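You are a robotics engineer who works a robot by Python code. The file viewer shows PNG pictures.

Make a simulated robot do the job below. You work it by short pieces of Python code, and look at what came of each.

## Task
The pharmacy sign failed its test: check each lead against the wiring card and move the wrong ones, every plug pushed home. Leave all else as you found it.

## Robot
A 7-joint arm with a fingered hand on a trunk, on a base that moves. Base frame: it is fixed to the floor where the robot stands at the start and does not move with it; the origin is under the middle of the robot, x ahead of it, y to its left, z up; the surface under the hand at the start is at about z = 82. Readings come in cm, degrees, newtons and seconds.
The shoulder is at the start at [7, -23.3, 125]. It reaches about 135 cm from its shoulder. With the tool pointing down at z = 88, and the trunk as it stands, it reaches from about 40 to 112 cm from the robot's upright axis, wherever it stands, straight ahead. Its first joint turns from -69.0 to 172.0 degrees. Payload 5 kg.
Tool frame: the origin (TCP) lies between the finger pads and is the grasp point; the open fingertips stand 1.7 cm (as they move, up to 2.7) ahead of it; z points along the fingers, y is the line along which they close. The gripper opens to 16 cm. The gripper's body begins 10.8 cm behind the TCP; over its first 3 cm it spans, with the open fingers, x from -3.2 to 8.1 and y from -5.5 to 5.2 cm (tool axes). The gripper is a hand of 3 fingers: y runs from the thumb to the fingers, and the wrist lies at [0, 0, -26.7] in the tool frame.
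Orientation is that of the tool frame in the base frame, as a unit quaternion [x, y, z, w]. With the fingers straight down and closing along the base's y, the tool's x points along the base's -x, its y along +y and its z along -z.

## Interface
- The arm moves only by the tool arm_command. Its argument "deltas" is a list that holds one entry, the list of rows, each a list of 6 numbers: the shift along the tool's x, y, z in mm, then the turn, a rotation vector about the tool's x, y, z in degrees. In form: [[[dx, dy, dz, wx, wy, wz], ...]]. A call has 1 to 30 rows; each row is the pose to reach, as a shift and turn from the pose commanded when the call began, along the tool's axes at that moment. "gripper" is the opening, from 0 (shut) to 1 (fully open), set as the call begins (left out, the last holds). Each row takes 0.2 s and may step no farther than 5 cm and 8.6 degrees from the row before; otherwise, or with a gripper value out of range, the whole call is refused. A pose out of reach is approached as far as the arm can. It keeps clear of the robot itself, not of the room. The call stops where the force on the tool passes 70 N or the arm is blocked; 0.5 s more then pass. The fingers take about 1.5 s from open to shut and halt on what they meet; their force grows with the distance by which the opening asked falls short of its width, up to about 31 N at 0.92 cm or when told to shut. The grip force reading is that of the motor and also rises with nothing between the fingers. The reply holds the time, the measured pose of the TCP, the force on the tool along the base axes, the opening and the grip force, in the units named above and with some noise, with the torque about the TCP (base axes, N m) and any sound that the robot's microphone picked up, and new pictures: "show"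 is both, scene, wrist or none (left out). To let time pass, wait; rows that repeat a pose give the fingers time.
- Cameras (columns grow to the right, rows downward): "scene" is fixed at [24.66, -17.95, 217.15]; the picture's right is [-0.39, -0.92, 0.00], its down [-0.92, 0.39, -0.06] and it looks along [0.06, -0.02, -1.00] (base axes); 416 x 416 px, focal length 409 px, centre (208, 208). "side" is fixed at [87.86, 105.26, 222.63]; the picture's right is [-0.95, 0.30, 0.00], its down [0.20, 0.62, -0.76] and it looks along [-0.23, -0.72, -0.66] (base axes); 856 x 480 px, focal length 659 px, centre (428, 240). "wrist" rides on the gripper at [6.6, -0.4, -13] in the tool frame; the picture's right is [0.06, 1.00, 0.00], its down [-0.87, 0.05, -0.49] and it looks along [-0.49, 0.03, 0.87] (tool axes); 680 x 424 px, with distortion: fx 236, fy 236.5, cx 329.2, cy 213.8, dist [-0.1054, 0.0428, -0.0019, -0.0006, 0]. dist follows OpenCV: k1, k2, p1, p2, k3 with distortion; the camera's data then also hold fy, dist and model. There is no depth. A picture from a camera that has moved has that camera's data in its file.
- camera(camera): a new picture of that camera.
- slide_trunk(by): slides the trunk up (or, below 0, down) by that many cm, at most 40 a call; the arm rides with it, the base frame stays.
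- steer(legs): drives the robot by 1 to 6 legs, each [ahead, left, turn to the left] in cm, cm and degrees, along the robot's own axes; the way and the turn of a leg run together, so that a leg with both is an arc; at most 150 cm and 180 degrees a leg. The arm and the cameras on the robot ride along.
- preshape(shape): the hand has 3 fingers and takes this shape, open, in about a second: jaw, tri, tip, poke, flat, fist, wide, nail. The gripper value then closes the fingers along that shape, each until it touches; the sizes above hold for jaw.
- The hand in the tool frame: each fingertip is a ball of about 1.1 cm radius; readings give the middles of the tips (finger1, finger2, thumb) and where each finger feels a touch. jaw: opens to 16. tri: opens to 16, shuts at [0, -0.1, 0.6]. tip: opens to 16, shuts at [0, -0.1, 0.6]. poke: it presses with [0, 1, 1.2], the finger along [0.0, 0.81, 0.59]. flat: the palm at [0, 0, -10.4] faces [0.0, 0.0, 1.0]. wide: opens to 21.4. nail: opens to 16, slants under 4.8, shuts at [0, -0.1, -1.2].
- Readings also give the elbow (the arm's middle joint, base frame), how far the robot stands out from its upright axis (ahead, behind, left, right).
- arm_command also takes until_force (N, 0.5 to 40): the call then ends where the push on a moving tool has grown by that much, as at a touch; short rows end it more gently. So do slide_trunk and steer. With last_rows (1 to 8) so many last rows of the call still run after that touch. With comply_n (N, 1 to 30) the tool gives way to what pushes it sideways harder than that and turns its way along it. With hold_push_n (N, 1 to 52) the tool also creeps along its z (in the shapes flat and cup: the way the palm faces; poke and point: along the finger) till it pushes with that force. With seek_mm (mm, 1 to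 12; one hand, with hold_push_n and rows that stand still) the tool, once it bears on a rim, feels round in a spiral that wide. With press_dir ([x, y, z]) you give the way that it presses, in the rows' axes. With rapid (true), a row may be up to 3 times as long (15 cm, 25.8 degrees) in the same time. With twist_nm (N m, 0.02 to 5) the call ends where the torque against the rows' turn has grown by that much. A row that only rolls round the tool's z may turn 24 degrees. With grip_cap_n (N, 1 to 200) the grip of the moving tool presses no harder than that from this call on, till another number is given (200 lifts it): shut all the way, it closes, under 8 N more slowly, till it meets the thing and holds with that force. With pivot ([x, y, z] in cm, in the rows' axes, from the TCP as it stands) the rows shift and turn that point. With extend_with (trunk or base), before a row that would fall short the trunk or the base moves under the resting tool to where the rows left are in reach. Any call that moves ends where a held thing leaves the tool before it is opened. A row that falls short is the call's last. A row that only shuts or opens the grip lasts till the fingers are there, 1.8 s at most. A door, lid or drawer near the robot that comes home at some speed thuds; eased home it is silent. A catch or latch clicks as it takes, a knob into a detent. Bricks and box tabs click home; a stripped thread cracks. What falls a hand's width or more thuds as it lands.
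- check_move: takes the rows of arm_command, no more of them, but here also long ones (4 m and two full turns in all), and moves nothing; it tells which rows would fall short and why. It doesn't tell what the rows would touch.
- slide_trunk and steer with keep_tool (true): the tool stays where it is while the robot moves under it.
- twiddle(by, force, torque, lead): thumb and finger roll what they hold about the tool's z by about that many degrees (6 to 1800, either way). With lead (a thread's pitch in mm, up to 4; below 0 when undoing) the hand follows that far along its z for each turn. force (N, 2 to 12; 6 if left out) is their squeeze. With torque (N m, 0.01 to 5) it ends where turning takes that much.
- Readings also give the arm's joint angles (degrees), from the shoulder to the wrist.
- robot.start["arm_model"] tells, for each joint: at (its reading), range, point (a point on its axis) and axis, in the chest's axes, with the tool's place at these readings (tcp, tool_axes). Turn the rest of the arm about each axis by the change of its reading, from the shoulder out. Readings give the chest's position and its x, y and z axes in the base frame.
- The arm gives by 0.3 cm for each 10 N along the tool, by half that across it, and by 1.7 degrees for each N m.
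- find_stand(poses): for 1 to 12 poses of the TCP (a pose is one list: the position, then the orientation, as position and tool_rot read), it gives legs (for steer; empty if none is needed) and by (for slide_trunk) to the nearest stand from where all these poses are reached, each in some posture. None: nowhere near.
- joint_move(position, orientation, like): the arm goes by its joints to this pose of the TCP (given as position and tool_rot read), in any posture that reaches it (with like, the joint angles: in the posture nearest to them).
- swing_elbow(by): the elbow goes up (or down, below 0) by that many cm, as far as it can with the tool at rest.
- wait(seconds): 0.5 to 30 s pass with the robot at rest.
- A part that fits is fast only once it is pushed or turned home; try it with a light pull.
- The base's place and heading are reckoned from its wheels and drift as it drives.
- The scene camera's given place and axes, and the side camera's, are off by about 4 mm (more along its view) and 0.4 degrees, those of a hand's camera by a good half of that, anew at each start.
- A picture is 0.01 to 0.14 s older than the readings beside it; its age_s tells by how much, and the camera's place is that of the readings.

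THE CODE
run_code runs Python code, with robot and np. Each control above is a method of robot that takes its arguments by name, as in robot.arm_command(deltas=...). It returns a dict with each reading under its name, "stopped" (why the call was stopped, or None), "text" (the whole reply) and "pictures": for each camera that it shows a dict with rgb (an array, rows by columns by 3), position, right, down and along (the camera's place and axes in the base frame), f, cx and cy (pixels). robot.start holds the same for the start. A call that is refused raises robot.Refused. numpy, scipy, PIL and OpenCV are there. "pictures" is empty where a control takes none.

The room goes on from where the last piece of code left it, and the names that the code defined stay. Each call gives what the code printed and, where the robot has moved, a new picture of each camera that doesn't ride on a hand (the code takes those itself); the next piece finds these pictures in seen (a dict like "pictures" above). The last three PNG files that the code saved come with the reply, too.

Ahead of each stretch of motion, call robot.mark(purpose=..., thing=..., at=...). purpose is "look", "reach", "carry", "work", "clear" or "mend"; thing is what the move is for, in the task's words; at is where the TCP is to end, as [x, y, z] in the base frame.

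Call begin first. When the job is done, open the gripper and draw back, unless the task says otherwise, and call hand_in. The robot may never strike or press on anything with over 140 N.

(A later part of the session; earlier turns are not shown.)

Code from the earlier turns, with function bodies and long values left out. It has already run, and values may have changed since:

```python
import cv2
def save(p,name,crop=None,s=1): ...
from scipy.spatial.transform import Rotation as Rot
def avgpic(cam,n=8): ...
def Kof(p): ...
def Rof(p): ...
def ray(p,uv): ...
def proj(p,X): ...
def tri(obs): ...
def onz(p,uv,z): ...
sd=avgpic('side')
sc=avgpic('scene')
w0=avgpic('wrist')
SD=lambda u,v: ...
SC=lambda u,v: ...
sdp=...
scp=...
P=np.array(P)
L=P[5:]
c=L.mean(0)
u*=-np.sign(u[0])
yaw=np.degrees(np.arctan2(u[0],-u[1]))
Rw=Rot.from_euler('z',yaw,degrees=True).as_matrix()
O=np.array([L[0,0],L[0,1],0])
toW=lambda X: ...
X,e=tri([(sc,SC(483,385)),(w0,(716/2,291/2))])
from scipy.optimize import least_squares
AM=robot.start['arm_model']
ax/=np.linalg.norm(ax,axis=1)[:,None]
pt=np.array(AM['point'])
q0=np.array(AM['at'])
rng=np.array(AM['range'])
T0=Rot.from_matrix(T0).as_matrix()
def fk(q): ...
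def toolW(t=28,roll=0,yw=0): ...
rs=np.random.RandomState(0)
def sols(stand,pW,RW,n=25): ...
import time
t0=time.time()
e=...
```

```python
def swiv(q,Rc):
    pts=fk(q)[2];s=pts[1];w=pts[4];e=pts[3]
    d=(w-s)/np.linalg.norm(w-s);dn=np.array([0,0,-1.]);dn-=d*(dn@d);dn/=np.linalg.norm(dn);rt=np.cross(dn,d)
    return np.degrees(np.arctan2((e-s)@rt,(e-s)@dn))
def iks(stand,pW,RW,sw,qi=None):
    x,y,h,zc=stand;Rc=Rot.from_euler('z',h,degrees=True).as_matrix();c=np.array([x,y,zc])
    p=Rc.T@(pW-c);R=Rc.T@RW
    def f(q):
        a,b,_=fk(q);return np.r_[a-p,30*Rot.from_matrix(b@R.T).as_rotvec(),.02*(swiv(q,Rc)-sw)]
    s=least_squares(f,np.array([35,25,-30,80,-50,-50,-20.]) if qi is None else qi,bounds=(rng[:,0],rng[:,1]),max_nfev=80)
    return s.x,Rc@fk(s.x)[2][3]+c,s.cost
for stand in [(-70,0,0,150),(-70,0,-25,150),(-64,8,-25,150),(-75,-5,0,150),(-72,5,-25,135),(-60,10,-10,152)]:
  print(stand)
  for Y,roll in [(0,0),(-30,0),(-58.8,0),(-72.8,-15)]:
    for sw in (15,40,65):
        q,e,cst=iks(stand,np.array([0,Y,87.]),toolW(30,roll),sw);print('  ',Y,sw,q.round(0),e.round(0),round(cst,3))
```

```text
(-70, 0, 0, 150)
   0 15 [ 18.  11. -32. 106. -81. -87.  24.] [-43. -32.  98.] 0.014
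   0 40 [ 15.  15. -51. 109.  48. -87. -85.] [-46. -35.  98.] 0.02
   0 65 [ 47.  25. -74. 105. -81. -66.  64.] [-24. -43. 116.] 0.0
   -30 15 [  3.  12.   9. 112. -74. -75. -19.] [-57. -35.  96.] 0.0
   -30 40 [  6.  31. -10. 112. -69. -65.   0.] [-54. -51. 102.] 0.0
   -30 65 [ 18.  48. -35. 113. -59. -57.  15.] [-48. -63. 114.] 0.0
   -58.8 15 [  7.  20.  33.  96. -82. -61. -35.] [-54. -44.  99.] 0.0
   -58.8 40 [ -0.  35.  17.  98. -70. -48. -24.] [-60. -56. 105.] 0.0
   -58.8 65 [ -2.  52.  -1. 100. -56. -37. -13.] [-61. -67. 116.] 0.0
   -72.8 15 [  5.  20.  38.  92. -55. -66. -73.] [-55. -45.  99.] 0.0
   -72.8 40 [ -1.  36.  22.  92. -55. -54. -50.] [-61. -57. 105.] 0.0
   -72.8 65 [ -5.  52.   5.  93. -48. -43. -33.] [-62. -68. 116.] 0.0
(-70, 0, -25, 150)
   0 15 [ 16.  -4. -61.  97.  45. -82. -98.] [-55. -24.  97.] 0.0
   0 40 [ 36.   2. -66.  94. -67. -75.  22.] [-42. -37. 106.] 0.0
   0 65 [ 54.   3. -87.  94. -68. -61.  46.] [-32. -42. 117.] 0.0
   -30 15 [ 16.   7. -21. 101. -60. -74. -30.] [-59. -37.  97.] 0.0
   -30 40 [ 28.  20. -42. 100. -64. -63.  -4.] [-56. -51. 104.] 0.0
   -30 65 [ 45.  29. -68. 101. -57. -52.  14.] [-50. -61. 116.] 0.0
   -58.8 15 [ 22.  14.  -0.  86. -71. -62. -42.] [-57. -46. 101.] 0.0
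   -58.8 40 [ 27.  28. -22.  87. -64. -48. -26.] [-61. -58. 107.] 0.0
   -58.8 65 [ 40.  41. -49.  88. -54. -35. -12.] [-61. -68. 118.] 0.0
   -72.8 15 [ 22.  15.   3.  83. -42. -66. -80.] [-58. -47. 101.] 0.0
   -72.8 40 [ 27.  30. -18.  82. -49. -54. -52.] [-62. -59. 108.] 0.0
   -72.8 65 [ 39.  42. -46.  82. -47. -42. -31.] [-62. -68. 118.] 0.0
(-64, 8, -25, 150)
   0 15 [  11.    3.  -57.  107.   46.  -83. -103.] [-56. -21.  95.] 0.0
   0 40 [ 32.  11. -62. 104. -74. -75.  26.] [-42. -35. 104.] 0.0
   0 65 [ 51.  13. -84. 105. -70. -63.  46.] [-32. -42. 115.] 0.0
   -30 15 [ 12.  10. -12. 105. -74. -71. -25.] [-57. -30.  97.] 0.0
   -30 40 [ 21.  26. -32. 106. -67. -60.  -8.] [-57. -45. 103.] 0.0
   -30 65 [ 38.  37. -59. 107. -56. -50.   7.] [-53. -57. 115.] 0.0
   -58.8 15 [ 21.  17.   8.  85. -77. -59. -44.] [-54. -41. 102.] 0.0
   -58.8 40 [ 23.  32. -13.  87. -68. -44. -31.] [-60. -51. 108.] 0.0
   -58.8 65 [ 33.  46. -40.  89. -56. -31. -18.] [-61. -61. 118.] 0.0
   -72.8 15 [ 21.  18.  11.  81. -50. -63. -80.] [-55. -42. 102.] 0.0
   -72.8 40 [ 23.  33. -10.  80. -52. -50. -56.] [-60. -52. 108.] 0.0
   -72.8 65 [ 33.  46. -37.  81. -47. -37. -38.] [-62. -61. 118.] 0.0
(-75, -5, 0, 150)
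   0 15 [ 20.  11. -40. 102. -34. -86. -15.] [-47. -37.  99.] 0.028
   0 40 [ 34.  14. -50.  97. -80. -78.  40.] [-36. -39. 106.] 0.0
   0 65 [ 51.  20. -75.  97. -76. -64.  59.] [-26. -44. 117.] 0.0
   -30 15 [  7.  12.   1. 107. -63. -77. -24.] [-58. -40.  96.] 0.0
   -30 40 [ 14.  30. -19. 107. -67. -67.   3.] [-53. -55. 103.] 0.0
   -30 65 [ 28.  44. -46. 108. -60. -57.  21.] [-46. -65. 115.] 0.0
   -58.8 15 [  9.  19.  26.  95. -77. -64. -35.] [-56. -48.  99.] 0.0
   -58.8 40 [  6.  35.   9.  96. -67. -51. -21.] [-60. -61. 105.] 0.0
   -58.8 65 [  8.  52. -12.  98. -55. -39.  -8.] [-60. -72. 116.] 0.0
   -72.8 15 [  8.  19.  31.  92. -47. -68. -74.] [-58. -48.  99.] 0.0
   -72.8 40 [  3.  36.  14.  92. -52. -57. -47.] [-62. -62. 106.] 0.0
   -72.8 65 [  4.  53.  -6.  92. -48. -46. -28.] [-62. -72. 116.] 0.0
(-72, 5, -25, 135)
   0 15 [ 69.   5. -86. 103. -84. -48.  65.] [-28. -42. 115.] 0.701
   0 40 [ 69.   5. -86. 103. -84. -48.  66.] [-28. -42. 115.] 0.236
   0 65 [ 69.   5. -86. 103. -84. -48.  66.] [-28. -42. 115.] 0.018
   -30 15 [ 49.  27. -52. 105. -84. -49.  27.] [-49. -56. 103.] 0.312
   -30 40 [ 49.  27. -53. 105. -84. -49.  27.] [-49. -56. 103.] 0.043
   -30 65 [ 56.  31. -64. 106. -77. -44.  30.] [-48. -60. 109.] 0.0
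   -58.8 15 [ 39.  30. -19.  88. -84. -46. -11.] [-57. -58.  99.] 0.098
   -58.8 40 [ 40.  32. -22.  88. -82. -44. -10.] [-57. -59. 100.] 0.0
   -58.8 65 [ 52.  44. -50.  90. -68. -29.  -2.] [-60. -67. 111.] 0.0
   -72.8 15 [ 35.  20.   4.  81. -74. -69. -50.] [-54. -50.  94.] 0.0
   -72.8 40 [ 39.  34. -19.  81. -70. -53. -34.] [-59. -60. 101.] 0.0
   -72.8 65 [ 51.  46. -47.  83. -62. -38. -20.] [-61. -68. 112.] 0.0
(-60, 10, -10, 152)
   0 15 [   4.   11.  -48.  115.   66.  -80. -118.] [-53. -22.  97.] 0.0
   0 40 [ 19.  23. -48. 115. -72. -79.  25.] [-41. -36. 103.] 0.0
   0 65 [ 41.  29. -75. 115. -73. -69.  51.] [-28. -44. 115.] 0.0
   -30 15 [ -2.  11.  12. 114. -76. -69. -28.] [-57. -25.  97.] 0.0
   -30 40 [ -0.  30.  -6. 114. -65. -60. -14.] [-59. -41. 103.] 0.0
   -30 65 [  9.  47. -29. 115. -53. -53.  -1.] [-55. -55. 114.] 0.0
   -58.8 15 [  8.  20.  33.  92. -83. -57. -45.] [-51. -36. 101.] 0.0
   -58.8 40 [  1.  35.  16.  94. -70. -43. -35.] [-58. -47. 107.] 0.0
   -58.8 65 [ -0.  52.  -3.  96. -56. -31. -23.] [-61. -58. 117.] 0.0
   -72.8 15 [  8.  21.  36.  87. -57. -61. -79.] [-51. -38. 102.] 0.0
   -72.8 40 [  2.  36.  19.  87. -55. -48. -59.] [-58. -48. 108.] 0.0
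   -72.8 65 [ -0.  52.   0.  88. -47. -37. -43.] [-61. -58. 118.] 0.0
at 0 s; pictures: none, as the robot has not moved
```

```python
toB=lambda X:np.array(X,float)@Rw.T+O
def rz(a): return Rot.from_euler('z',a,degrees=True).as_matrix()[:2,:2]
h0=-yaw+0.1
l1=rz(-h0)@np.array([-7,16.]);th=-30-h0
ch=np.array([-8.3,20.6]);l2=rz(-h0-th/2)@ch*(np.radians(th/2)/np.sin(np.radians(th/2)))
legs=[[*l1.round(1),0],[*l2.round(1),round(th,1)]];legs=[[float(x) for x in l] for l in legs];print(legs)
robot.mark(purpose='reach',thing='white lead plug in letter C IN',at=toB([-42,-44,144]).round(1).tolist())
r=robot.steer(legs=legs);print(r['text'])
if not r['stopped']:
    r=robot.slide_trunk(by=27,keep_tool=True);print(r['text'])
print(toW(r['position']),toW(r['elbow']),toW(r['chest position']))
```

```text
[[8.2, 15.4, 0.0], [-4.7, 23.8, -81.7]]
time: 5.3
position: [-3.78, -15.62, 144.05]
tool_rot: [0.649, 0.76, 0.001, 0.0]
contact_force: [0.1, -0.1, -0.3]
moment: [0.01, 0.03, -0.01]
opening: 16.0
grip_force: 0.0
shape: jaw
fingertips: [[1.51, 8.98, 0.58], [-1.53, 9.03, 0.6], [0.03, -9.18, 0.52]]
joint angles: [3.1, 146.9, 35.6, 116.2, -83.5, 65.5, 48.8]
elbow: [-31.49, 19.31, 173.66]
trunk travel left (down, up): [-64.0, 30.0]
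robot x, y, heading: [19.16, 34.73, -81.0]
stands out: [52.6, 28.0, 28.0, 62.5]
chest position: [18.59, 34.57, 124.85]
chest axes: [[0.1594, -0.9872, -0.0016], [0.9872, 0.1594, 0.004], [-0.0037, -0.0022, 1.0]]
time: 9.8
position: [-3.71, -15.82, 143.95]
tool_rot: [0.649, 0.761, 0.002, 0.001]
contact_force: [0.8, -0.3, -0.7]
moment: [0.0, -0.02, 0.03]
opening: 16.0
grip_force: 0.0
shape: jaw
fingertips: [[1.51, 8.98, 0.58], [-1.53, 9.03, 0.6], [0.03, -9.18, 0.52]]
joint angles: [-12.4, 132.2, 37.7, 140.0, -65.0, 39.0, 78.1]
elbow: [-40.68, 6.45, 189.88]
trunk travel left (down, up): [-91.0, 3.0]
robot x, y, heading: [19.15, 34.72, -81.0]
stands out: [52.4, 28.0, 28.0, 73.9]
chest position: [18.32, 34.36, 151.8]
chest axes: [[0.1597, -0.9872, -0.0023], [0.9872, 0.1596, 0.0046], [-0.0041, -0.003, 1.0]]
[-41.5970265  -43.38693625 143.95      ] [-82.0207379  -58.50835669 189.88      ] [-67.21638973   5.05892557 151.8       ]
at 10 s; pictures: scene, side
```

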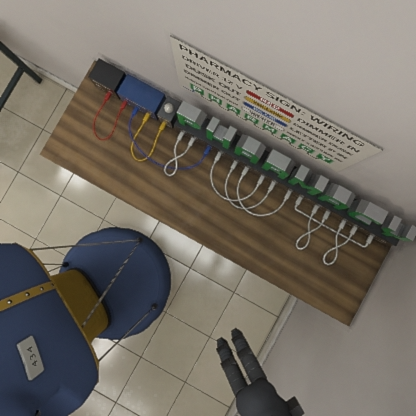

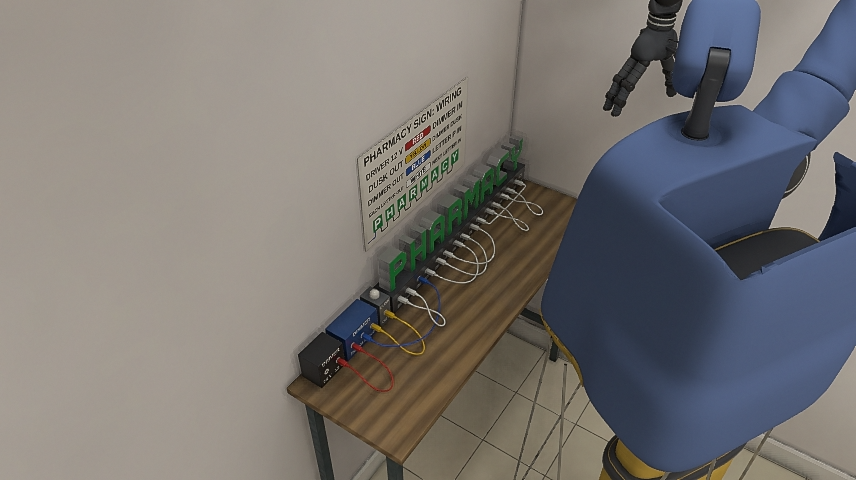

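```python
sc1=avgpic('scene');sd1=avgpic('side')
save(sc1,'sc.png',(150,20,416,340),4)
def standof(r):
    c=toW(r['chest position']);a=np.array(r['chest axes'][0])@Rw
    return (c[0],c[1],np.degrees(np.arctan2(a[1],a[0])),c[2])
st=standof(r);print(st)
def fkW(q,st):
    Rc=Rot.from_euler('z',st[2],degrees=True).as_matrix();c=np.array([st[0],st[1],st[3]])
    a,b,p=fk(q);return Rc@a+c,Rc@b,p@Rc.T+c
qa=np.array(r['joint angles'])
print(fkW(qa,st)[0],fkW(qa,st)[2][3])
for tgt,t,sw in [([-22,-40,104],35,55),([-22,-30,104],35,55),([-18,-50,100],30,55)]:
    qb,e,cst=iks(st,np.array(tgt,float),toolW(t),sw);print(tgt,qb.round(0),cst)
    for f in np.linspace(0,1,9):
        a,b,p=fkW(qa+(qb-qa)*f,st);print('   ',a.round(0),p[3].round(0),p[5].round(0))
for nm,uv in dict(tableFR=(349,326),tableR2=(390,250)).items(): print(nm,toW(onz(sc1,uv,82)).round(1))
for nm,uv in dict(skirt=(276,334),sk2=(296,296)).items(): print(nm,toW(onz(sc1,uv,0)).round(1))
```

```text
(np.float64(-67.21638972925996), np.float64(5.058925574599338), np.float64(-29.23743153677789), np.float64(151.8))
[-41.54185575 -43.07922973 144.42353905] [-82.07449219 -58.50808818 190.00193487]
[-22, -40, 104] [ 21.  44. -28. 133. -83. -47.  17.] 2.0278188102774868e-27
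    [-42. -43. 144.] [-82. -59. 190.] [-42. -43. 171.]
    [-41. -50. 142.] [-89. -63. 182.] [-46. -50. 168.]
    [-42. -56. 137.] [-94. -66. 173.] [-49. -55. 163.]
    [-41. -59. 131.] [-96. -68. 162.] [-51. -59. 156.]
    [-40. -61. 124.] [-97. -69. 151.] [-52. -60. 148.]
    [-38. -59. 117.] [-94. -69. 140.] [-50. -58. 141.]
    [-33. -55. 111.] [-90. -67. 130.] [-47. -54. 134.]
    [-28. -48. 106.] [-84. -64. 122.] [-42. -48. 129.]
    [-22. -40. 104.] [-76. -60. 115.] [-37. -40. 126.]
[-22, -30, 104] [ 38.  43. -55. 138. -84. -54.  39.] 0.016853334627968987
    [-42. -43. 144.] [-82. -59. 190.] [-42. -43. 171.]
    [-43. -51. 141.] [-90. -62. 182.] [-47. -51. 167.]
    [-44. -57. 135.] [-95. -66. 172.] [-51. -56. 161.]
    [-44. -59. 128.] [-97. -68. 161.] [-53. -58. 153.]
    [-42. -58. 120.] [-96. -69. 150.] [-52. -57. 145.]
    [-39. -54. 113.] [-92. -70. 140.] [-49. -54. 137.]
    [-33. -48. 107.] [-85. -69. 131.] [-45. -48. 131.]
    [-28. -40. 104.] [-76. -67. 124.] [-41. -39. 128.]
    [-22. -30. 104.] [-66. -64. 119.] [-37. -30. 126.]
[-18, -50, 100] [ 23.  45. -26. 118. -80. -41.   4.] 6.05401710869275e-27
    [-42. -43. 144.] [-82. -59. 190.] [-42. -43. 171.]
    [-40. -51. 143.] [-89. -63. 182.] [-45. -51. 169.]
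    [-40. -58. 140.] [-94. -66. 173.] [-48. -58. 165.]
    [-39. -63. 134.] [-96. -68. 162.] [-50. -63. 158.]
    [-38. -66. 127.] [-97. -69. 151.] [-50. -65. 151.]
    [-35. -66. 119.] [-94. -69. 141.] [-48. -65. 142.]
    [-31. -64. 111.] [-89. -67. 131.] [-44. -63. 134.]
    [-25. -58. 105.] [-83. -65. 122.] [-38. -58. 128.]
    [-18. -50. 100.] [-74. -61. 116.] [-31. -50. 123.]
tableFR [-26.6 -77.3  82. ]
tableR2 [  1.7 -77.7  82. ]
skirt [-51.3 -79.    0. ]
sk2 [-29.  -78.9   0. ]
at 10 s; pictures: sc.png
```

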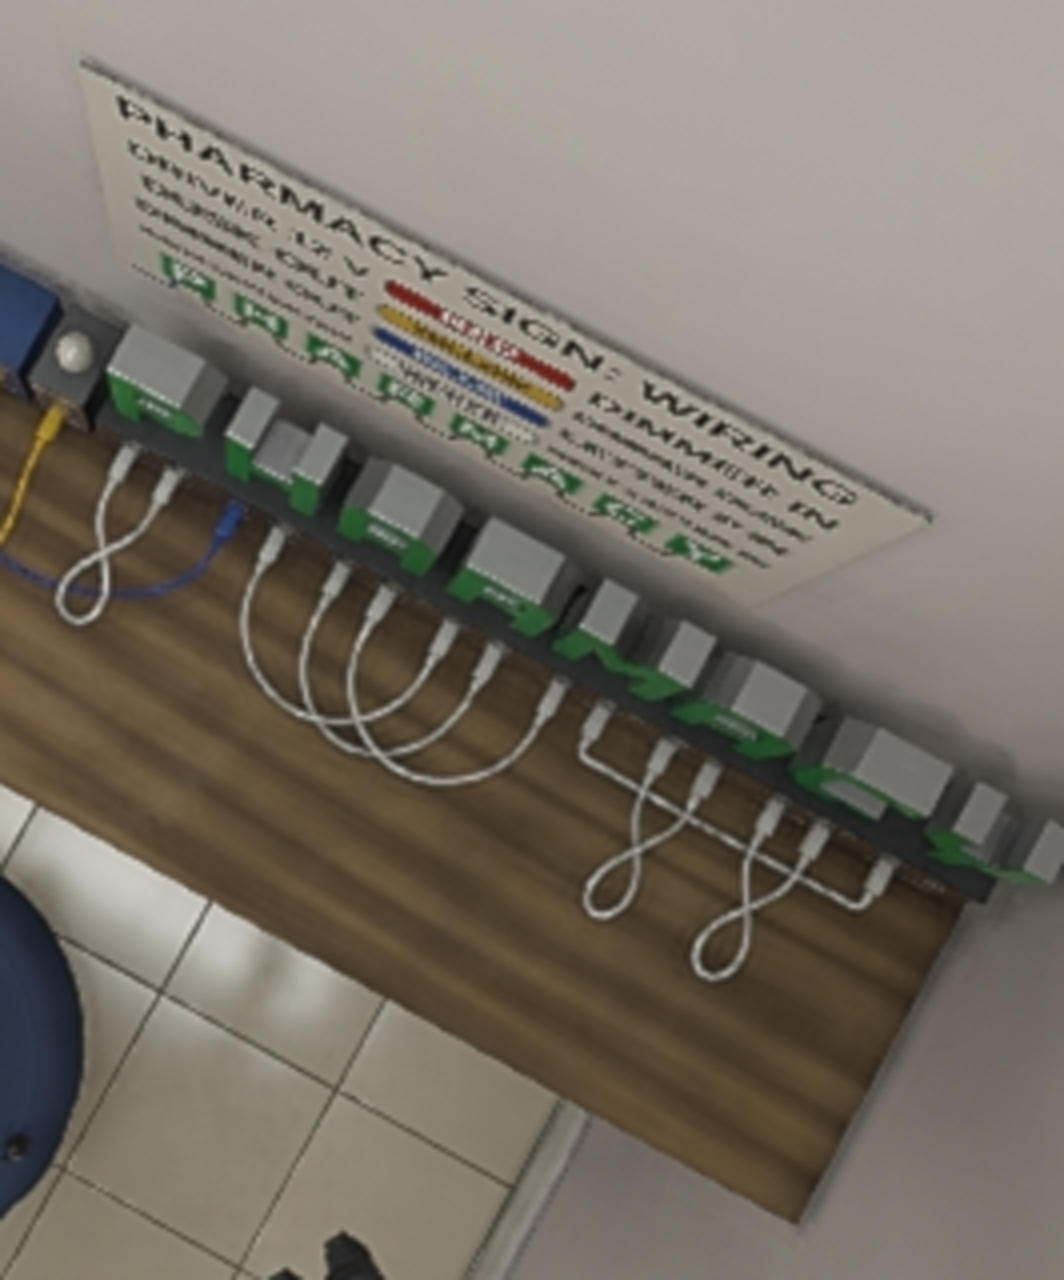

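```python
print(swiv(q0,0),swiv(qa,0))
for dy in (0,10):
  s2=(st[0],st[1]+dy,st[2],st[3]);print(s2)
  for X,Y,Z,roll in [(-18,-45,102,0),(0,0,87,0),(0,-30,87,0),(0,-58.8,87,0),(0,-72.8,87,-15)]:
    qi=np.array([50,70,-70,100,-30,-20,30.])
    for sw in (60,90,110,130,150):
        q,e,cst=iks(s2,np.array([X,Y,Z],float),toolW(30,roll),sw,qi);qi=q;print('  ',Y,sw,q.round(0),e.round(0),round(cst,3))
```

```text
131.85215047517795 116.95421107842162
(np.float64(-67.21638972925996), np.float64(5.058925574599338), np.float64(-29.23743153677789), np.float64(151.8))
   -45 60 [ 30.  47. -36. 123. -80. -41.  15.] [-72. -64. 119.] 0.0
   -45 90 [ 63.  58. -83. 125. -55. -35.  21.] [-69. -73. 138.] 0.0
   -45 110 [  91.   55. -119.  125.  -38.  -31.   26.] [-64. -74. 151.] 0.0
   -45 130 [ 109.   44. -146.  126.  -21.  -29.   32.] [-55. -71. 163.] 0.0
   -45 150 [ 109.   43. -147.  126.  -20.  -29.   32.] [-55. -70. 163.] 0.069
   0 60 [ 48.   6. -84.  97. -63. -64.  34.] [-37. -41. 115.] 0.0
   0 90 [  69.    2. -108.   98.  -56.  -50.   56.] [-26. -42. 131.] 0.0
   0 110 [  81.   -5. -123.   99.  -48.  -42.   68.] [-21. -38. 141.] 0.0
   0 130 [  92.  -15. -137.   99.  -38.  -35.   81.] [-17. -29. 151.] 0.0
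   0 150 [  98.  -23. -145.  100.  -31.  -31.   89.] [-16. -22. 156.] 0.007
   -30 60 [ 40.  28. -62. 100. -55. -52.   2.] [-54. -56. 114.] 0.0
   -30 90 [ 64.  31. -97. 101. -43. -41.  21.] [-46. -62. 130.] 0.0
   -30 110 [  79.   26. -119.  102.  -33.  -35.   33.] [-39. -62. 141.] 0.0
   -30 130 [  91.   16. -138.  102.  -22.  -31.   46.] [-31. -57. 150.] 0.0
   -30 150 [  96.   10. -147.  102.  -16.  -29.   52.] [-28. -52. 155.] 0.017
   -58.8 60 [ 38.  37. -44.  84. -55. -34. -21.] [-61. -61. 117.] 0.0
   -58.8 90 [ 60.  44. -84.  86. -40. -21.  -4.] [-58. -68. 131.] 0.0
   -58.8 110 [  76.   42. -112.   87.  -29.  -14.    9.] [-53. -70. 141.] 0.0
   -58.8 130 [  89.   35. -136.   88.  -16.  -10.   21.] [-46. -68. 149.] 0.0
   -58.8 150 [  94.   30. -147.   88.   -9.   -9.   28.] [-42. -66. 153.] 0.018
   -72.8 60 [ 38.  38. -42.  77. -45. -40. -41.] [-62. -61. 118.] 0.0
   -72.8 90 [ 59.  45. -81.  78. -37. -27. -19.] [-59. -69. 131.] 0.0
   -72.8 110 [  75.   44. -109.   79.  -28.  -20.   -5.] [-54. -70. 140.] 0.0
   -72.8 130 [  88.   37. -134.   79.  -19.  -15.   10.] [-48. -69. 148.] 0.0
   -72.8 150 [  93.   32. -147.   80.  -12.  -14.   18.] [-44. -67. 151.] 0.014
(np.float64(-67.21638972925996), np.float64(15.05892557459934), np.float64(-29.23743153677789), np.float64(151.8))
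   -45 60 [ 26.  50. -27. 116. -77. -35.   2.] [-76. -54. 120.] 0.0
   -45 90 [ 59.  64. -76. 118. -52. -26.  10.] [-75. -63. 139.] 0.0
   -45 110 [  92.   62. -119.  118.  -36.  -22.   16.] [-70. -64. 151.] 0.0
   -45 130 [ 110.   52. -147.  119.  -20.  -20.   22.] [-63. -63. 162.] 0.0
   -45 150 [ 110.   52. -147.  119.  -20.  -20.   22.] [-63. -63. 162.] 0.091
   0 60 [ 46.  15. -77. 100. -59. -61.  23.] [-43. -38. 114.] 0.0
   0 90 [  68.   12. -105.  101.  -51.  -49.   44.] [-32. -41. 130.] 0.0
   0 110 [  81.    6. -122.  102.  -42.  -42.   57.] [-25. -37. 141.] 0.0
   0 130 [  91.   -4. -137.  102.  -33.  -36.   69.] [-20. -30. 151.] 0.0
   0 150 [  98.  -13. -147.  103.  -25.  -33.   78.] [-18. -22. 156.] 0.006
   -30 60 [ 38.  33. -55.  96. -54. -46.  -6.] [-58. -48. 115.] 0.0
   -30 90 [ 62.  37. -92.  98. -41. -35.  12.] [-51. -56. 130.] 0.0
   -30 110 [  78.   33. -117.   98.  -30.  -29.   24.] [-45. -56. 141.] 0.0
   -30 130 [  91.   25. -138.   99.  -19.  -25.   36.] [-37. -52. 150.] 0.0
   -30 150 [  95.   19. -147.   99.  -13.  -24.   42.] [-34. -49. 154.] 0.019
   -58.8 60 [ 40.  38. -42.  73. -55. -28. -29.] [-61. -52. 119.] 0.0
   -58.8 90 [ 60.  45. -81.  76. -41. -13. -11.] [-59. -59. 132.] 0.0
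   -58.8 110 [  75.   44. -109.   77.  -29.   -5.    2.] [-54. -60. 140.] 0.0
   -58.8 130 [  88.   38. -134.   78.  -16.   -1.   16.] [-49. -59. 148.] 0.0
   -58.8 150 [  93.   34. -147.   79.   -7.    0.   24.] [-45. -57. 151.] 0.014
   -72.8 60 [ 42.  38. -41.  64. -45. -33. -49.] [-60. -53. 120.] 0.0
   -72.8 90 [ 60.  45. -79.  66. -36. -18. -27.] [-58. -58. 131.] 0.0
   -72.8 110 [  73.   44. -107.   67.  -28.  -11.  -12.] [-54. -60. 139.] 0.0
   -72.8 130 [  85.   39. -132.   68.  -17.   -6.    4.] [-49. -59. 146.] 0.0
   -72.8 150 [  90.   34. -147.   68.  -10.   -4.   14.] [-45. -57. 149.] 0.008
at 10 s; pictures: none, as the robot has not moved
```

```python
from scipy.spatial.transform import Slerp
S={'r':r}
def poseW(r=None):
    r=r or S['r'];return toW(r['position']),Rw.T@Rot.from_quat(r['tool_rot']).as_matrix()
def rep(r):
    S['r']=r;p,R=poseW(r)
    e=Rot.from_matrix(R@np.diag([-1.,1,-1])).as_euler('yxz',degrees=True)
    print('t',r['time'],'stop',r['stopped'],'p',p.round(2),'tilt/roll/yaw',np.round([-e[0],e[1],e[2]],1),'F',(np.array(r['contact_force'])@Rw).round(1),'M',(np.array(r['moment'])@Rw).round(2),'open',r['opening'],'grip',r['grip_force'],'elb',toW(r['elbow']).round(0),'q',np.round(r['joint angles']).astype(int).tolist())
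    known=('time','position','tool_rot','contact_force','moment','opening','grip_force','shape','joint angles','elbow','trunk travel','robot x','stands out','chest','fingertips')
    for l in r['text'].split('\n'):
        if not l.startswith(known): print('   >',l)
    return r
def mkrows(poses,base):
    p0,R0=base
    return [[*(10*R0.T@(p-p0)),*Rot.from_matrix(R0.T@R).as_rotvec(degrees=True)] for p,R in poses]
def path(wps,base,vmax=3.5,wmax=6,blend=1.0,nmin=2):
    # corner-rounded polyline with eased speed
    ps=[base[0]]+[np.array(w[0],float) for w in wps];Rs=[base[1]]+[w[1] for w in wps]
    rv=[Rot.from_matrix(base[1].T@R).as_rotvec(degrees=True)*vmax/wmax for R in Rs]
    V=np.c_[np.array(ps),np.array(rv)]
    pts=[V[0]]
    for i in range(1,len(V)-1):
        a,b,c=V[i-1],V[i],V[i+1];la,lc=np.linalg.norm(b-a),np.linalg.norm(c-b)
        A=b+(a-b)*min(blend/max(la,1e-6),.5);C=b+(c-b)*min(blend/max(lc,1e-6),.5)
        for s in np.linspace(0,1,9): pts.append((1-s)**2*A+2*s*(1-s)*b+s*s*C)
    pts.append(V[-1]);pts=np.array(pts)
    d=np.diff(pts,axis=0);seg=np.maximum(np.linalg.norm(d[:,:3],axis=1),np.linalg.norm(d[:,3:],axis=1))+1e-9
    s=np.r_[0,np.cumsum(seg)];n=int(max(nmin,np.ceil(s[-1]/vmax*1.3)));n=min(n,30)
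    tt=np.arange(1,n+1)/n;g=.55*tt+.45*(1-np.cos(np.pi*tt))/2
    out=[]
    for x in g*s[-1]:
        v=np.array([np.interp(x,s,pts[:,k]) for k in range(6)])
        out.append((v[:3],base[1]@Rot.from_rotvec(v[3:]*wmax/vmax,degrees=True).as_matrix()))
    return out
def go(wps,vmax=3.5,wmax=6,blend=1.0,hold=0,nmin=2,base=None,**kw):
    base=base or S.get('cmd') or poseW()
    ps=path(wps,base,vmax,wmax,blend,nmin);ps+=[ps[-1]]*hold
    rows=np.round(mkrows(ps,base),3).tolist()
    r=rep(robot.arm_command(deltas=[rows],**kw))
    S['cmd']=None if (r['stopped'] or 'hold_push_n' in kw or 'comply_n' in kw) else ps[-1]
    return r
def mark(purpose,thing,pW): robot.mark(purpose=purpose,thing=thing,at=toB(pW).round(1).tolist())
def up(p): return p['rgb'][::-1,::-1]
mark('reach','white lead plug in letter C IN',[-15,-45,100])
l=rz(-st[2])@np.array([0,10.])
r=rep(robot.steer(legs=[[round(float(l[0]),1),round(float(l[1]),1),0]]))
r=rep(robot.preshape(shape='tip'));print(r['fingertips'])
S['cmd']=None
print(robot.check_move(deltas=[np.round(mkrows(path([([-15,-45,100],toolW(30))],poseW(),4.2),poseW()),2).tolist()])['text'])
```

```text
t 11.4 stop None p [-41.59 -33.17 144.04] tilt/roll/yaw [  0.1  -0.1 -29.3] F [ 0.  -0.1  0.6] M [-0.   -0.04  0.02] open 16.0 grip 0.1 elb [-82. -48. 190.] q [-12, 132, 38, 140, -65, 39, 78]
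t 12.3 stop None p [-41.62 -33.52 144.08] tilt/roll/yaw [  0.1   0.2 -29.3] F [-0.4  0.3  0.7] M [ 0.02 -0.01 -0.01] open 16.0 grip 0.0 elb [-83. -48. 190.] q [-12, 132, 38, 140, -65, 39, 78]
[[1.51, 8.98, 0.58], [-1.53, 9.03, 0.6], [0.03, -9.18, 0.52]]
every row is in reach
fingertips at the last pose, as now bent (base frame): [[18.0, -31.0, 98.8], [19.6, -33.1, 100.3], [4.5, -43.3, 99.7]]
at 12 s; pictures: scene, side
```

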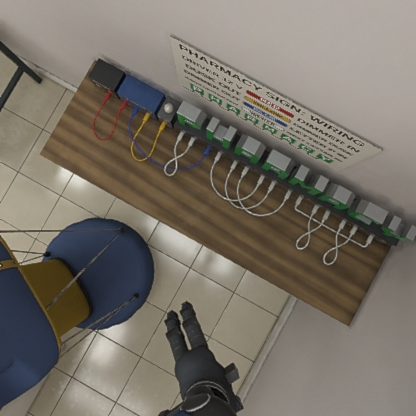

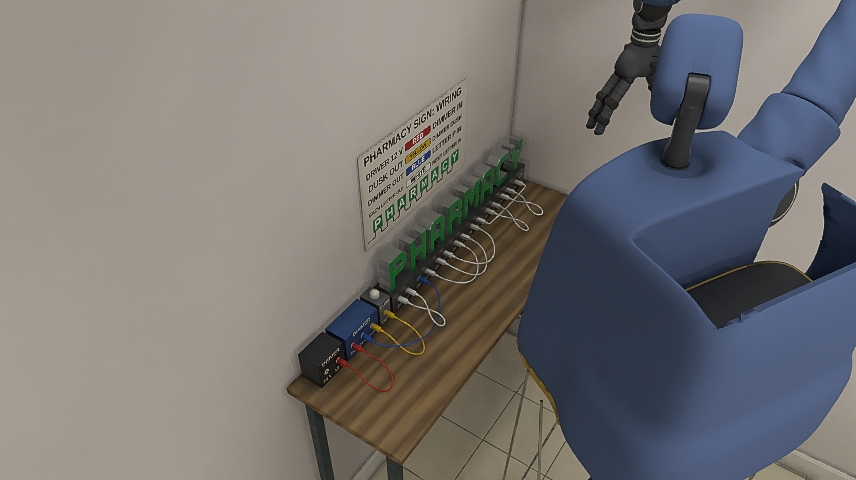

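```python
r=go([([-17,-42,100],toolW(30))],vmax=4.2,gripper=0.2)
print(r['fingertips'])
w1=avgpic('wrist');save(up(w1),'w.png',s=2.5)
```

```text
t 16.6 stop None p [-17.04 -41.88 100.25] tilt/roll/yaw [29.9 -0.2  0.1] F [ 1.  -0.5  0.3] M [-0.03 -0.03 -0.02] open 3.2 grip 0.0 elb [-55. -59. 166.] q [-66, 139, 24, 120, -12, -23, 29]
   > joints allow a turn about the tool's z of: [140.0, -200.0]
[[1.49, 2.67, 0.63], [-1.48, 2.74, 0.59], [-0.01, -2.83, 0.5]]
at 17 s; pictures: scene, side, w.png
```

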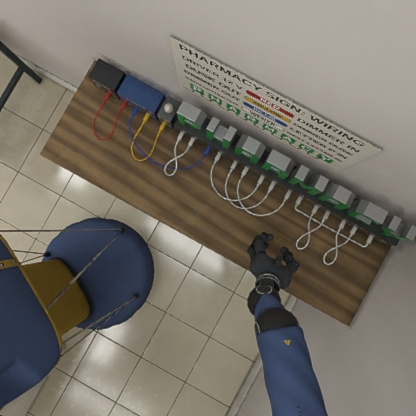

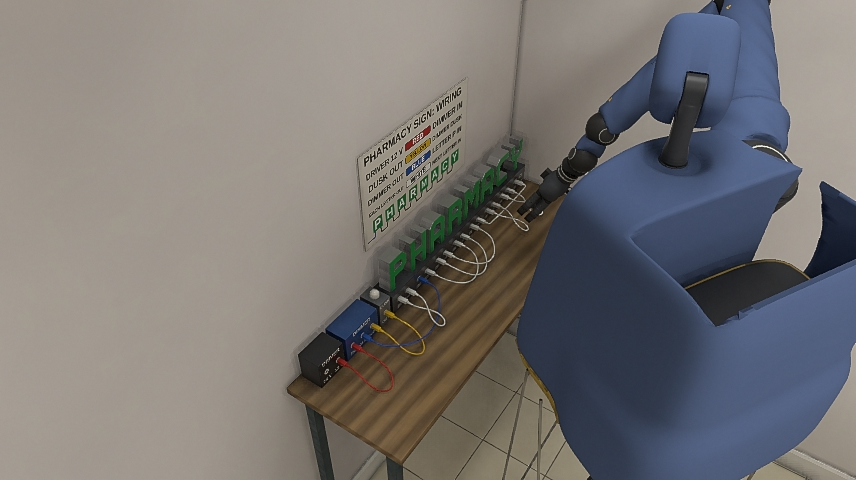

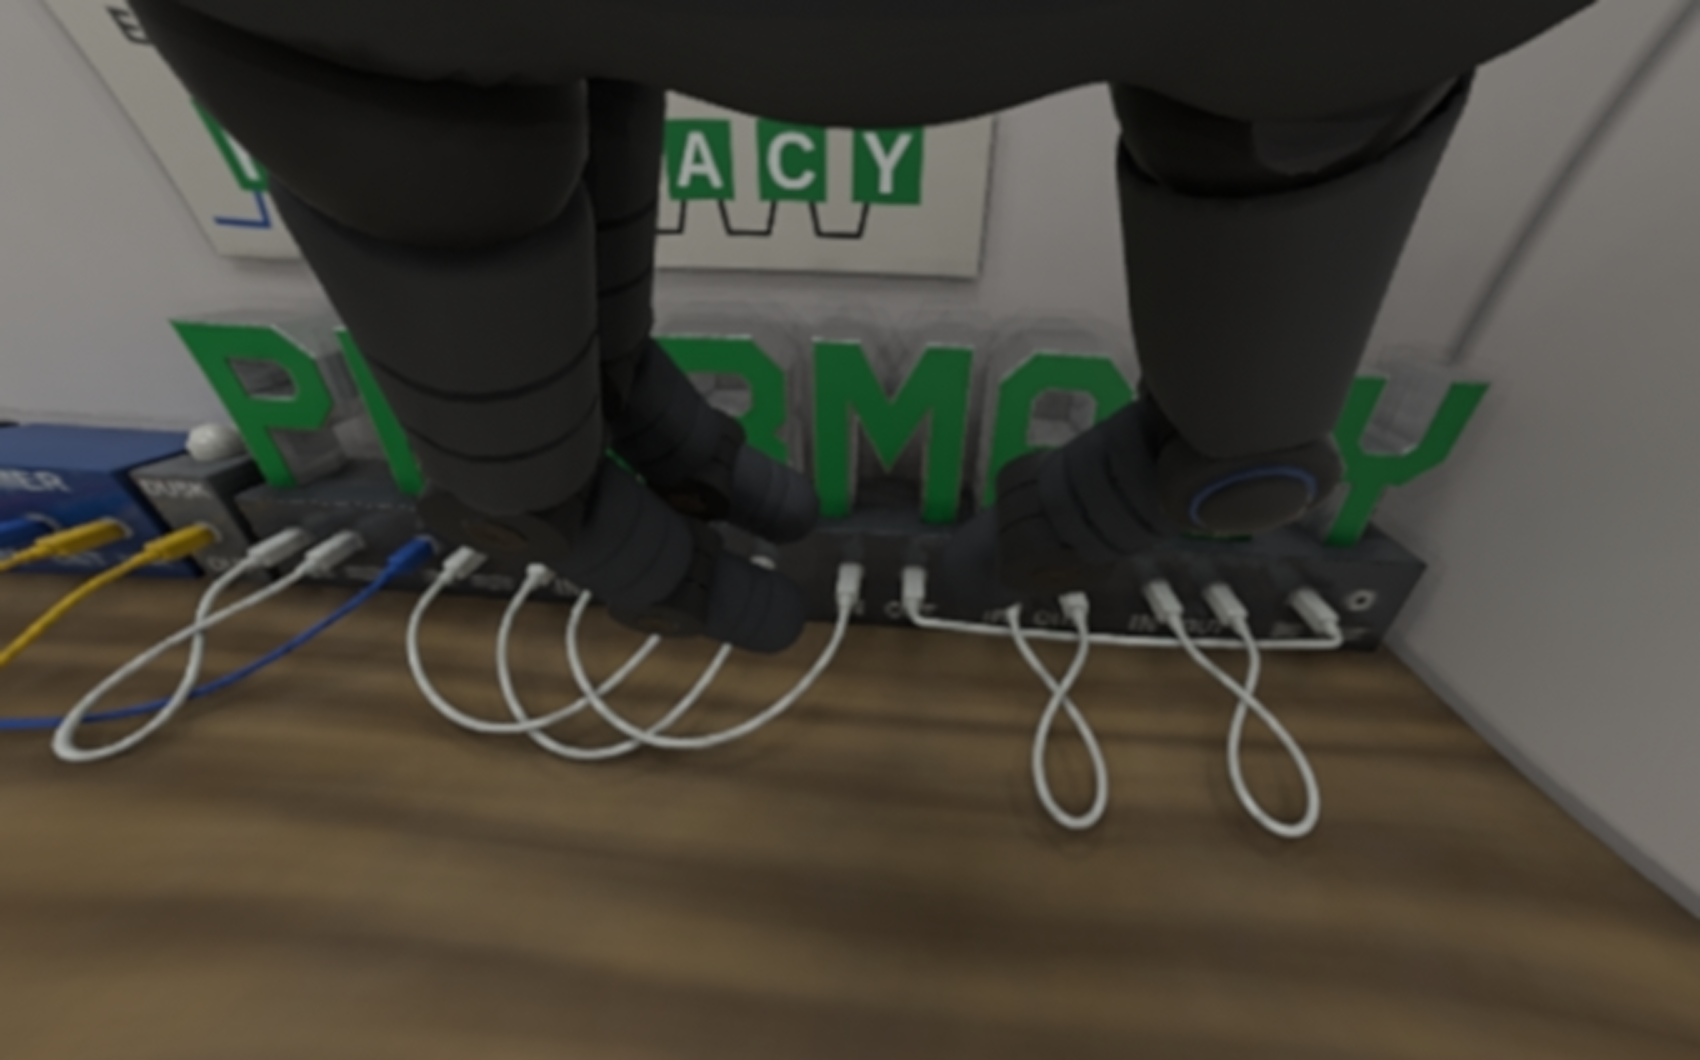

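```python
def U(u,v,s=2.5,x0=0,y0=0): # upright zoomed px -> raw px
    return (679-((u+.5)/s-.5+x0),423-((v+.5)/s-.5+y0))
def toolpose(r): return np.array(r['position']),Rot.from_quat(r['tool_rot']).as_matrix()
def rayT(p,uv,r):
    o,v=ray(p,uv);P_,R_=toolpose(r);return R_.T@(o-P_),R_.T@v
def onx(p,uv,r,x):
    o,v=rayT(p,uv,r);return o+v*(x-o[0])/v[0]
print('cam in tool',rayT(w1,(329,214),r))
for nm,uv,x in [('thumb disc',(1252,500),1.2),('thumb dip',(1060,575),1.0),('f1 pip',(495,537),2.6),('f1 dip',(652,618),2.5),('f2 pip',(695,497),-.5)]:
    print(nm,onx(w1,U(*uv),r,x).round(2))
P_,R_=toolpose(r)
for f in r['fingertips']: print((np.array([679,423])-proj(w1,P_+R_@np.array(f))[0])*2.5)
def gam(a,g=.55): return (255*(a/255.)**g).astype(np.uint8)
save(gam(up(w1)),'w.png',(140,120,560,300),4)
save(gam(up(w1)),'w2.png',(430,200,590,290),9)
sc2=avgpic('scene');sd2=avgpic('side');save(gam(sc2['rgb']),'sc.png',(230,215,320,320),10)
```

```text
cam in tool (array([  6.67825101,  -0.32566851, -13.0320184 ]), array([-0.49165079,  0.0287928 ,  0.87031631]))
thumb disc [ 1.2  -6.4  -4.85]
thumb dip [ 1.   -4.13 -1.09]
f1 pip [ 2.6   6.29 -4.67]
f1 dip [ 2.5   4.86 -0.87]
f2 pip [-0.5   4.45 -1.14]
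[766.25828772 606.01634376]
[779.83480255 502.53714352]
[988.2563214  561.41180374]
at 17 s; pictures: w.png, w2.png, sc.png
```

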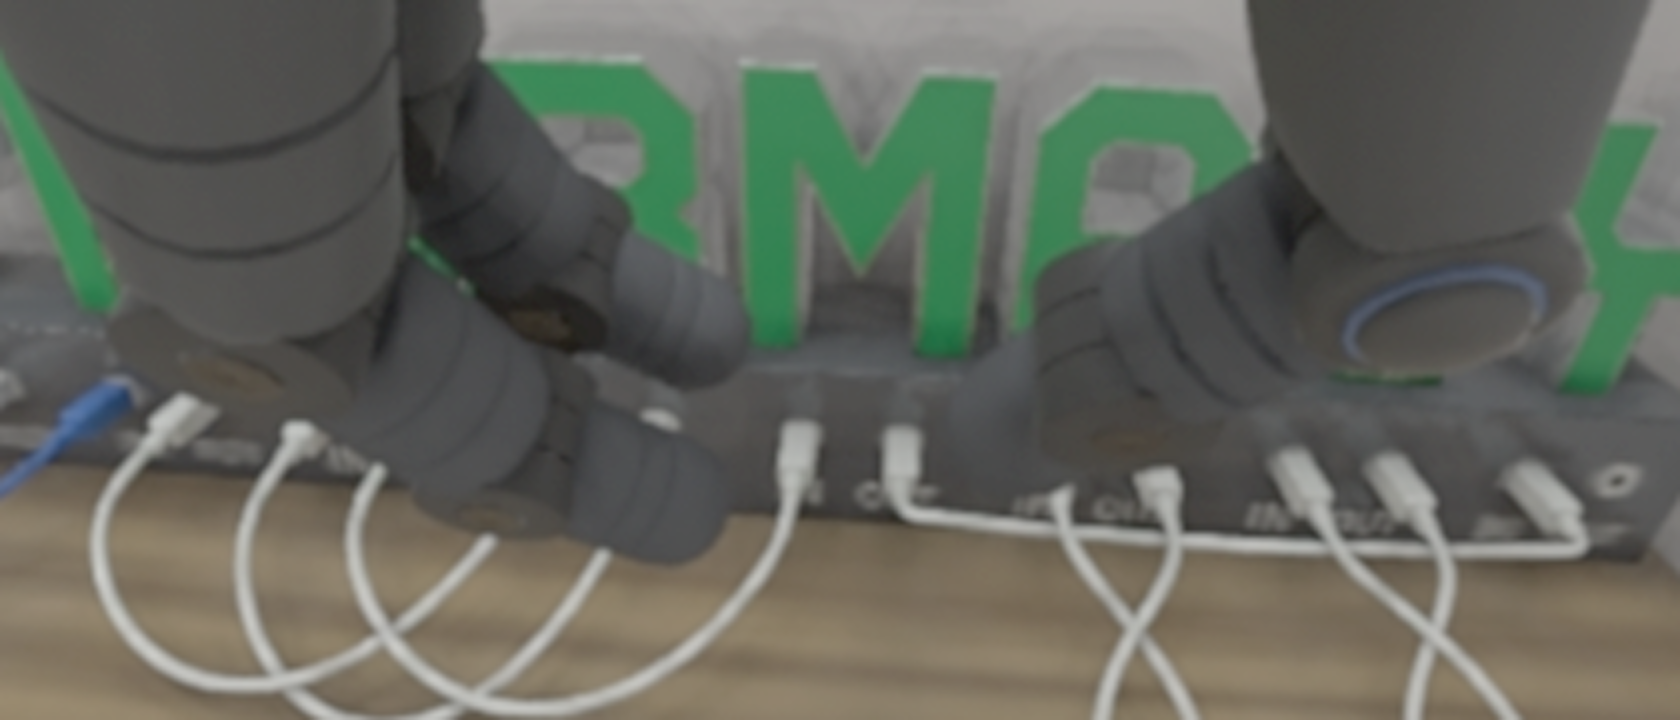

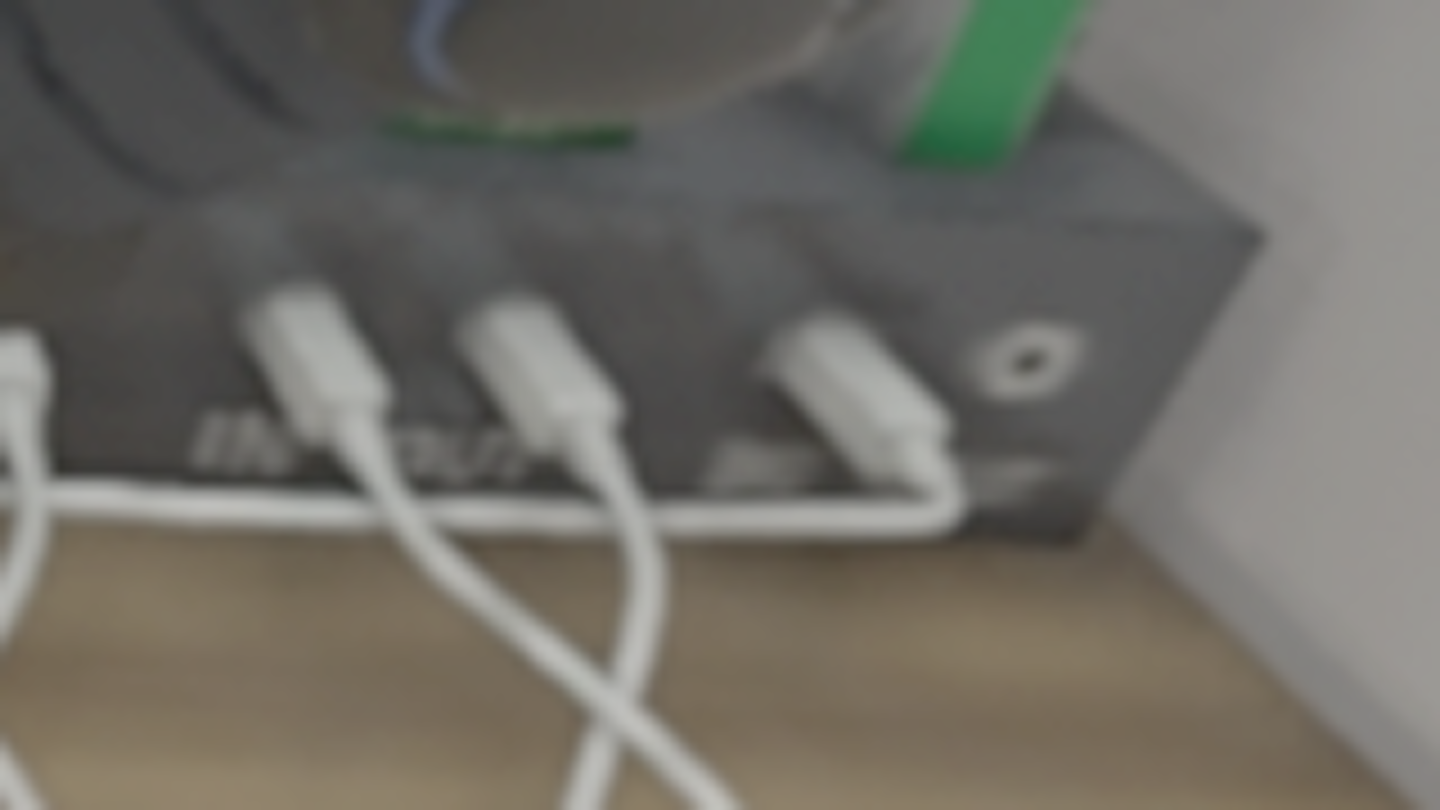

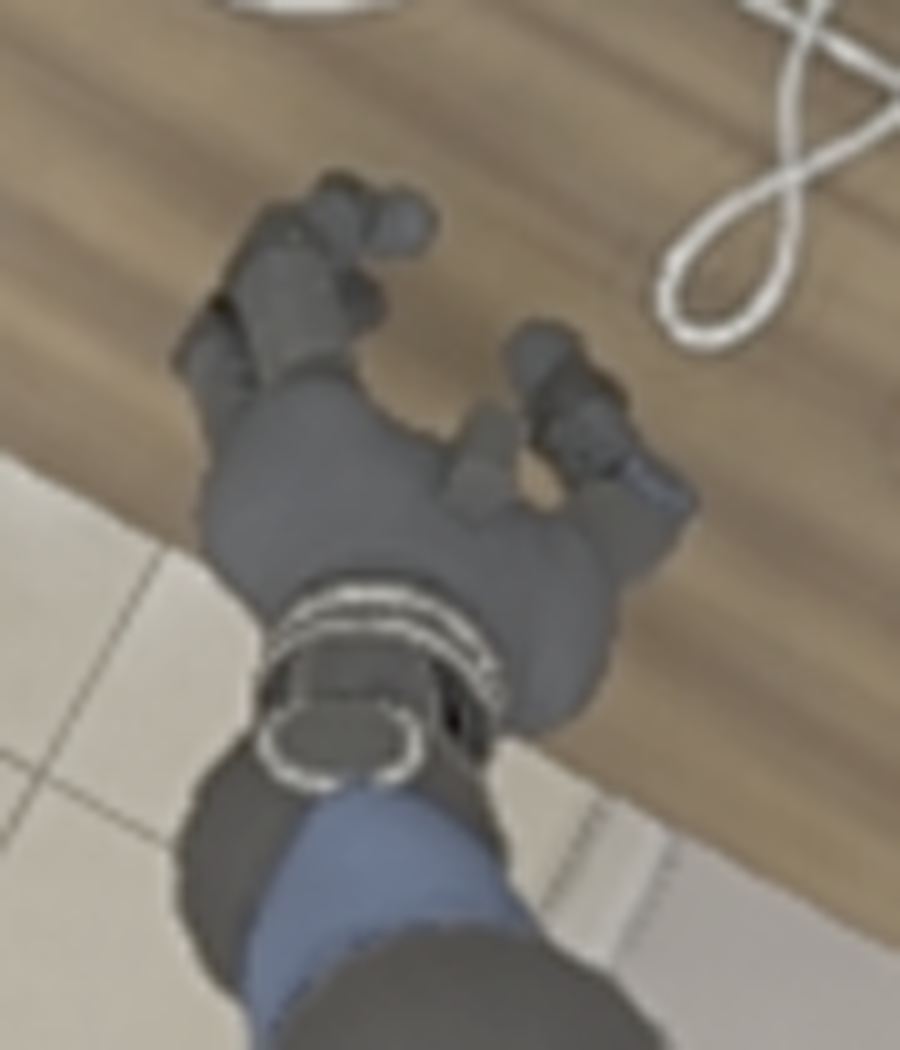

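```python
def rayW(p,uv):
    o,v=ray(p,uv);return toW(o),v@Rw
def onW(p,uv,k,val):
    o,v=rayW(p,uv);return o+v*(val-o[k])/v[k]
def projW(p,X): return proj(p,toB(np.atleast_2d(X)))
def rect(p,Y0,Y1,Z0,Z1,X,res=40):
    ys=np.arange(Y0,Y1,-1/res);zs=np.arange(Z1,Z0,-1/res);YY,ZZ=np.meshgrid(ys,zs)
    uv=projW(p,np.c_[np.full(YY.size,X),YY.ravel(),ZZ.ravel()]).reshape(*YY.shape,2).astype(np.float32)
    return cv2.remap(p['rgb'],uv[...,0],uv[...,1],cv2.INTER_CUBIC)
Z9=lambda u,v:U(u,v,9,430,200);Z4=lambda u,v:U(u,v,4,140,120)
for Xf in (1,1.5,2,2.5):
    print(Xf,[onW(w1,uv,0,Xf).round(2)[1:].tolist() for uv in [Z9(1265,235),Z9(1080,545),Z9(1028,361),Z4(800,433),Z4(902,437),Z9(295,320),U(300,538),U(205,531),Z4(900,523)]])
save(gam(up(w1)),'w.png',(320,205,390,265),18)
save(gam(sc1['rgb']),'sc.png',(285,175,395,260),13)
save(gam(sd1['rgb']),'sd.png',(360,270,440,340),16)
```

```text
1 [[-75.59, 89.67], [-75.77, 82.52], [-72.75, 86.71], [-39.68, 86.72], [-43.69, 86.83], [-59.15, 86.71], [-1.16, 86.47], [5.56, 86.61], [-43.91, 82.47]]
1.5 [[-76.14, 89.36], [-76.32, 82.09], [-73.25, 86.36], [-39.64, 86.37], [-43.71, 86.48], [-59.43, 86.35], [-0.49, 86.11], [6.34, 86.26], [-43.94, 82.05]]
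2 [[-76.69, 89.06], [-76.87, 81.67], [-73.76, 86.01], [-39.6, 86.02], [-43.74, 86.12], [-59.71, 86.0], [0.19, 85.75], [7.13, 85.9], [-43.96, 81.62]]
2.5 [[-77.24, 88.75], [-77.43, 81.25], [-74.26, 85.65], [-39.56, 85.66], [-43.76, 85.77], [-59.99, 85.65], [0.87, 85.39], [7.92, 85.55], [-43.99, 81.2]]
at 17 s; pictures: w.png, sc.png, sd.png
```

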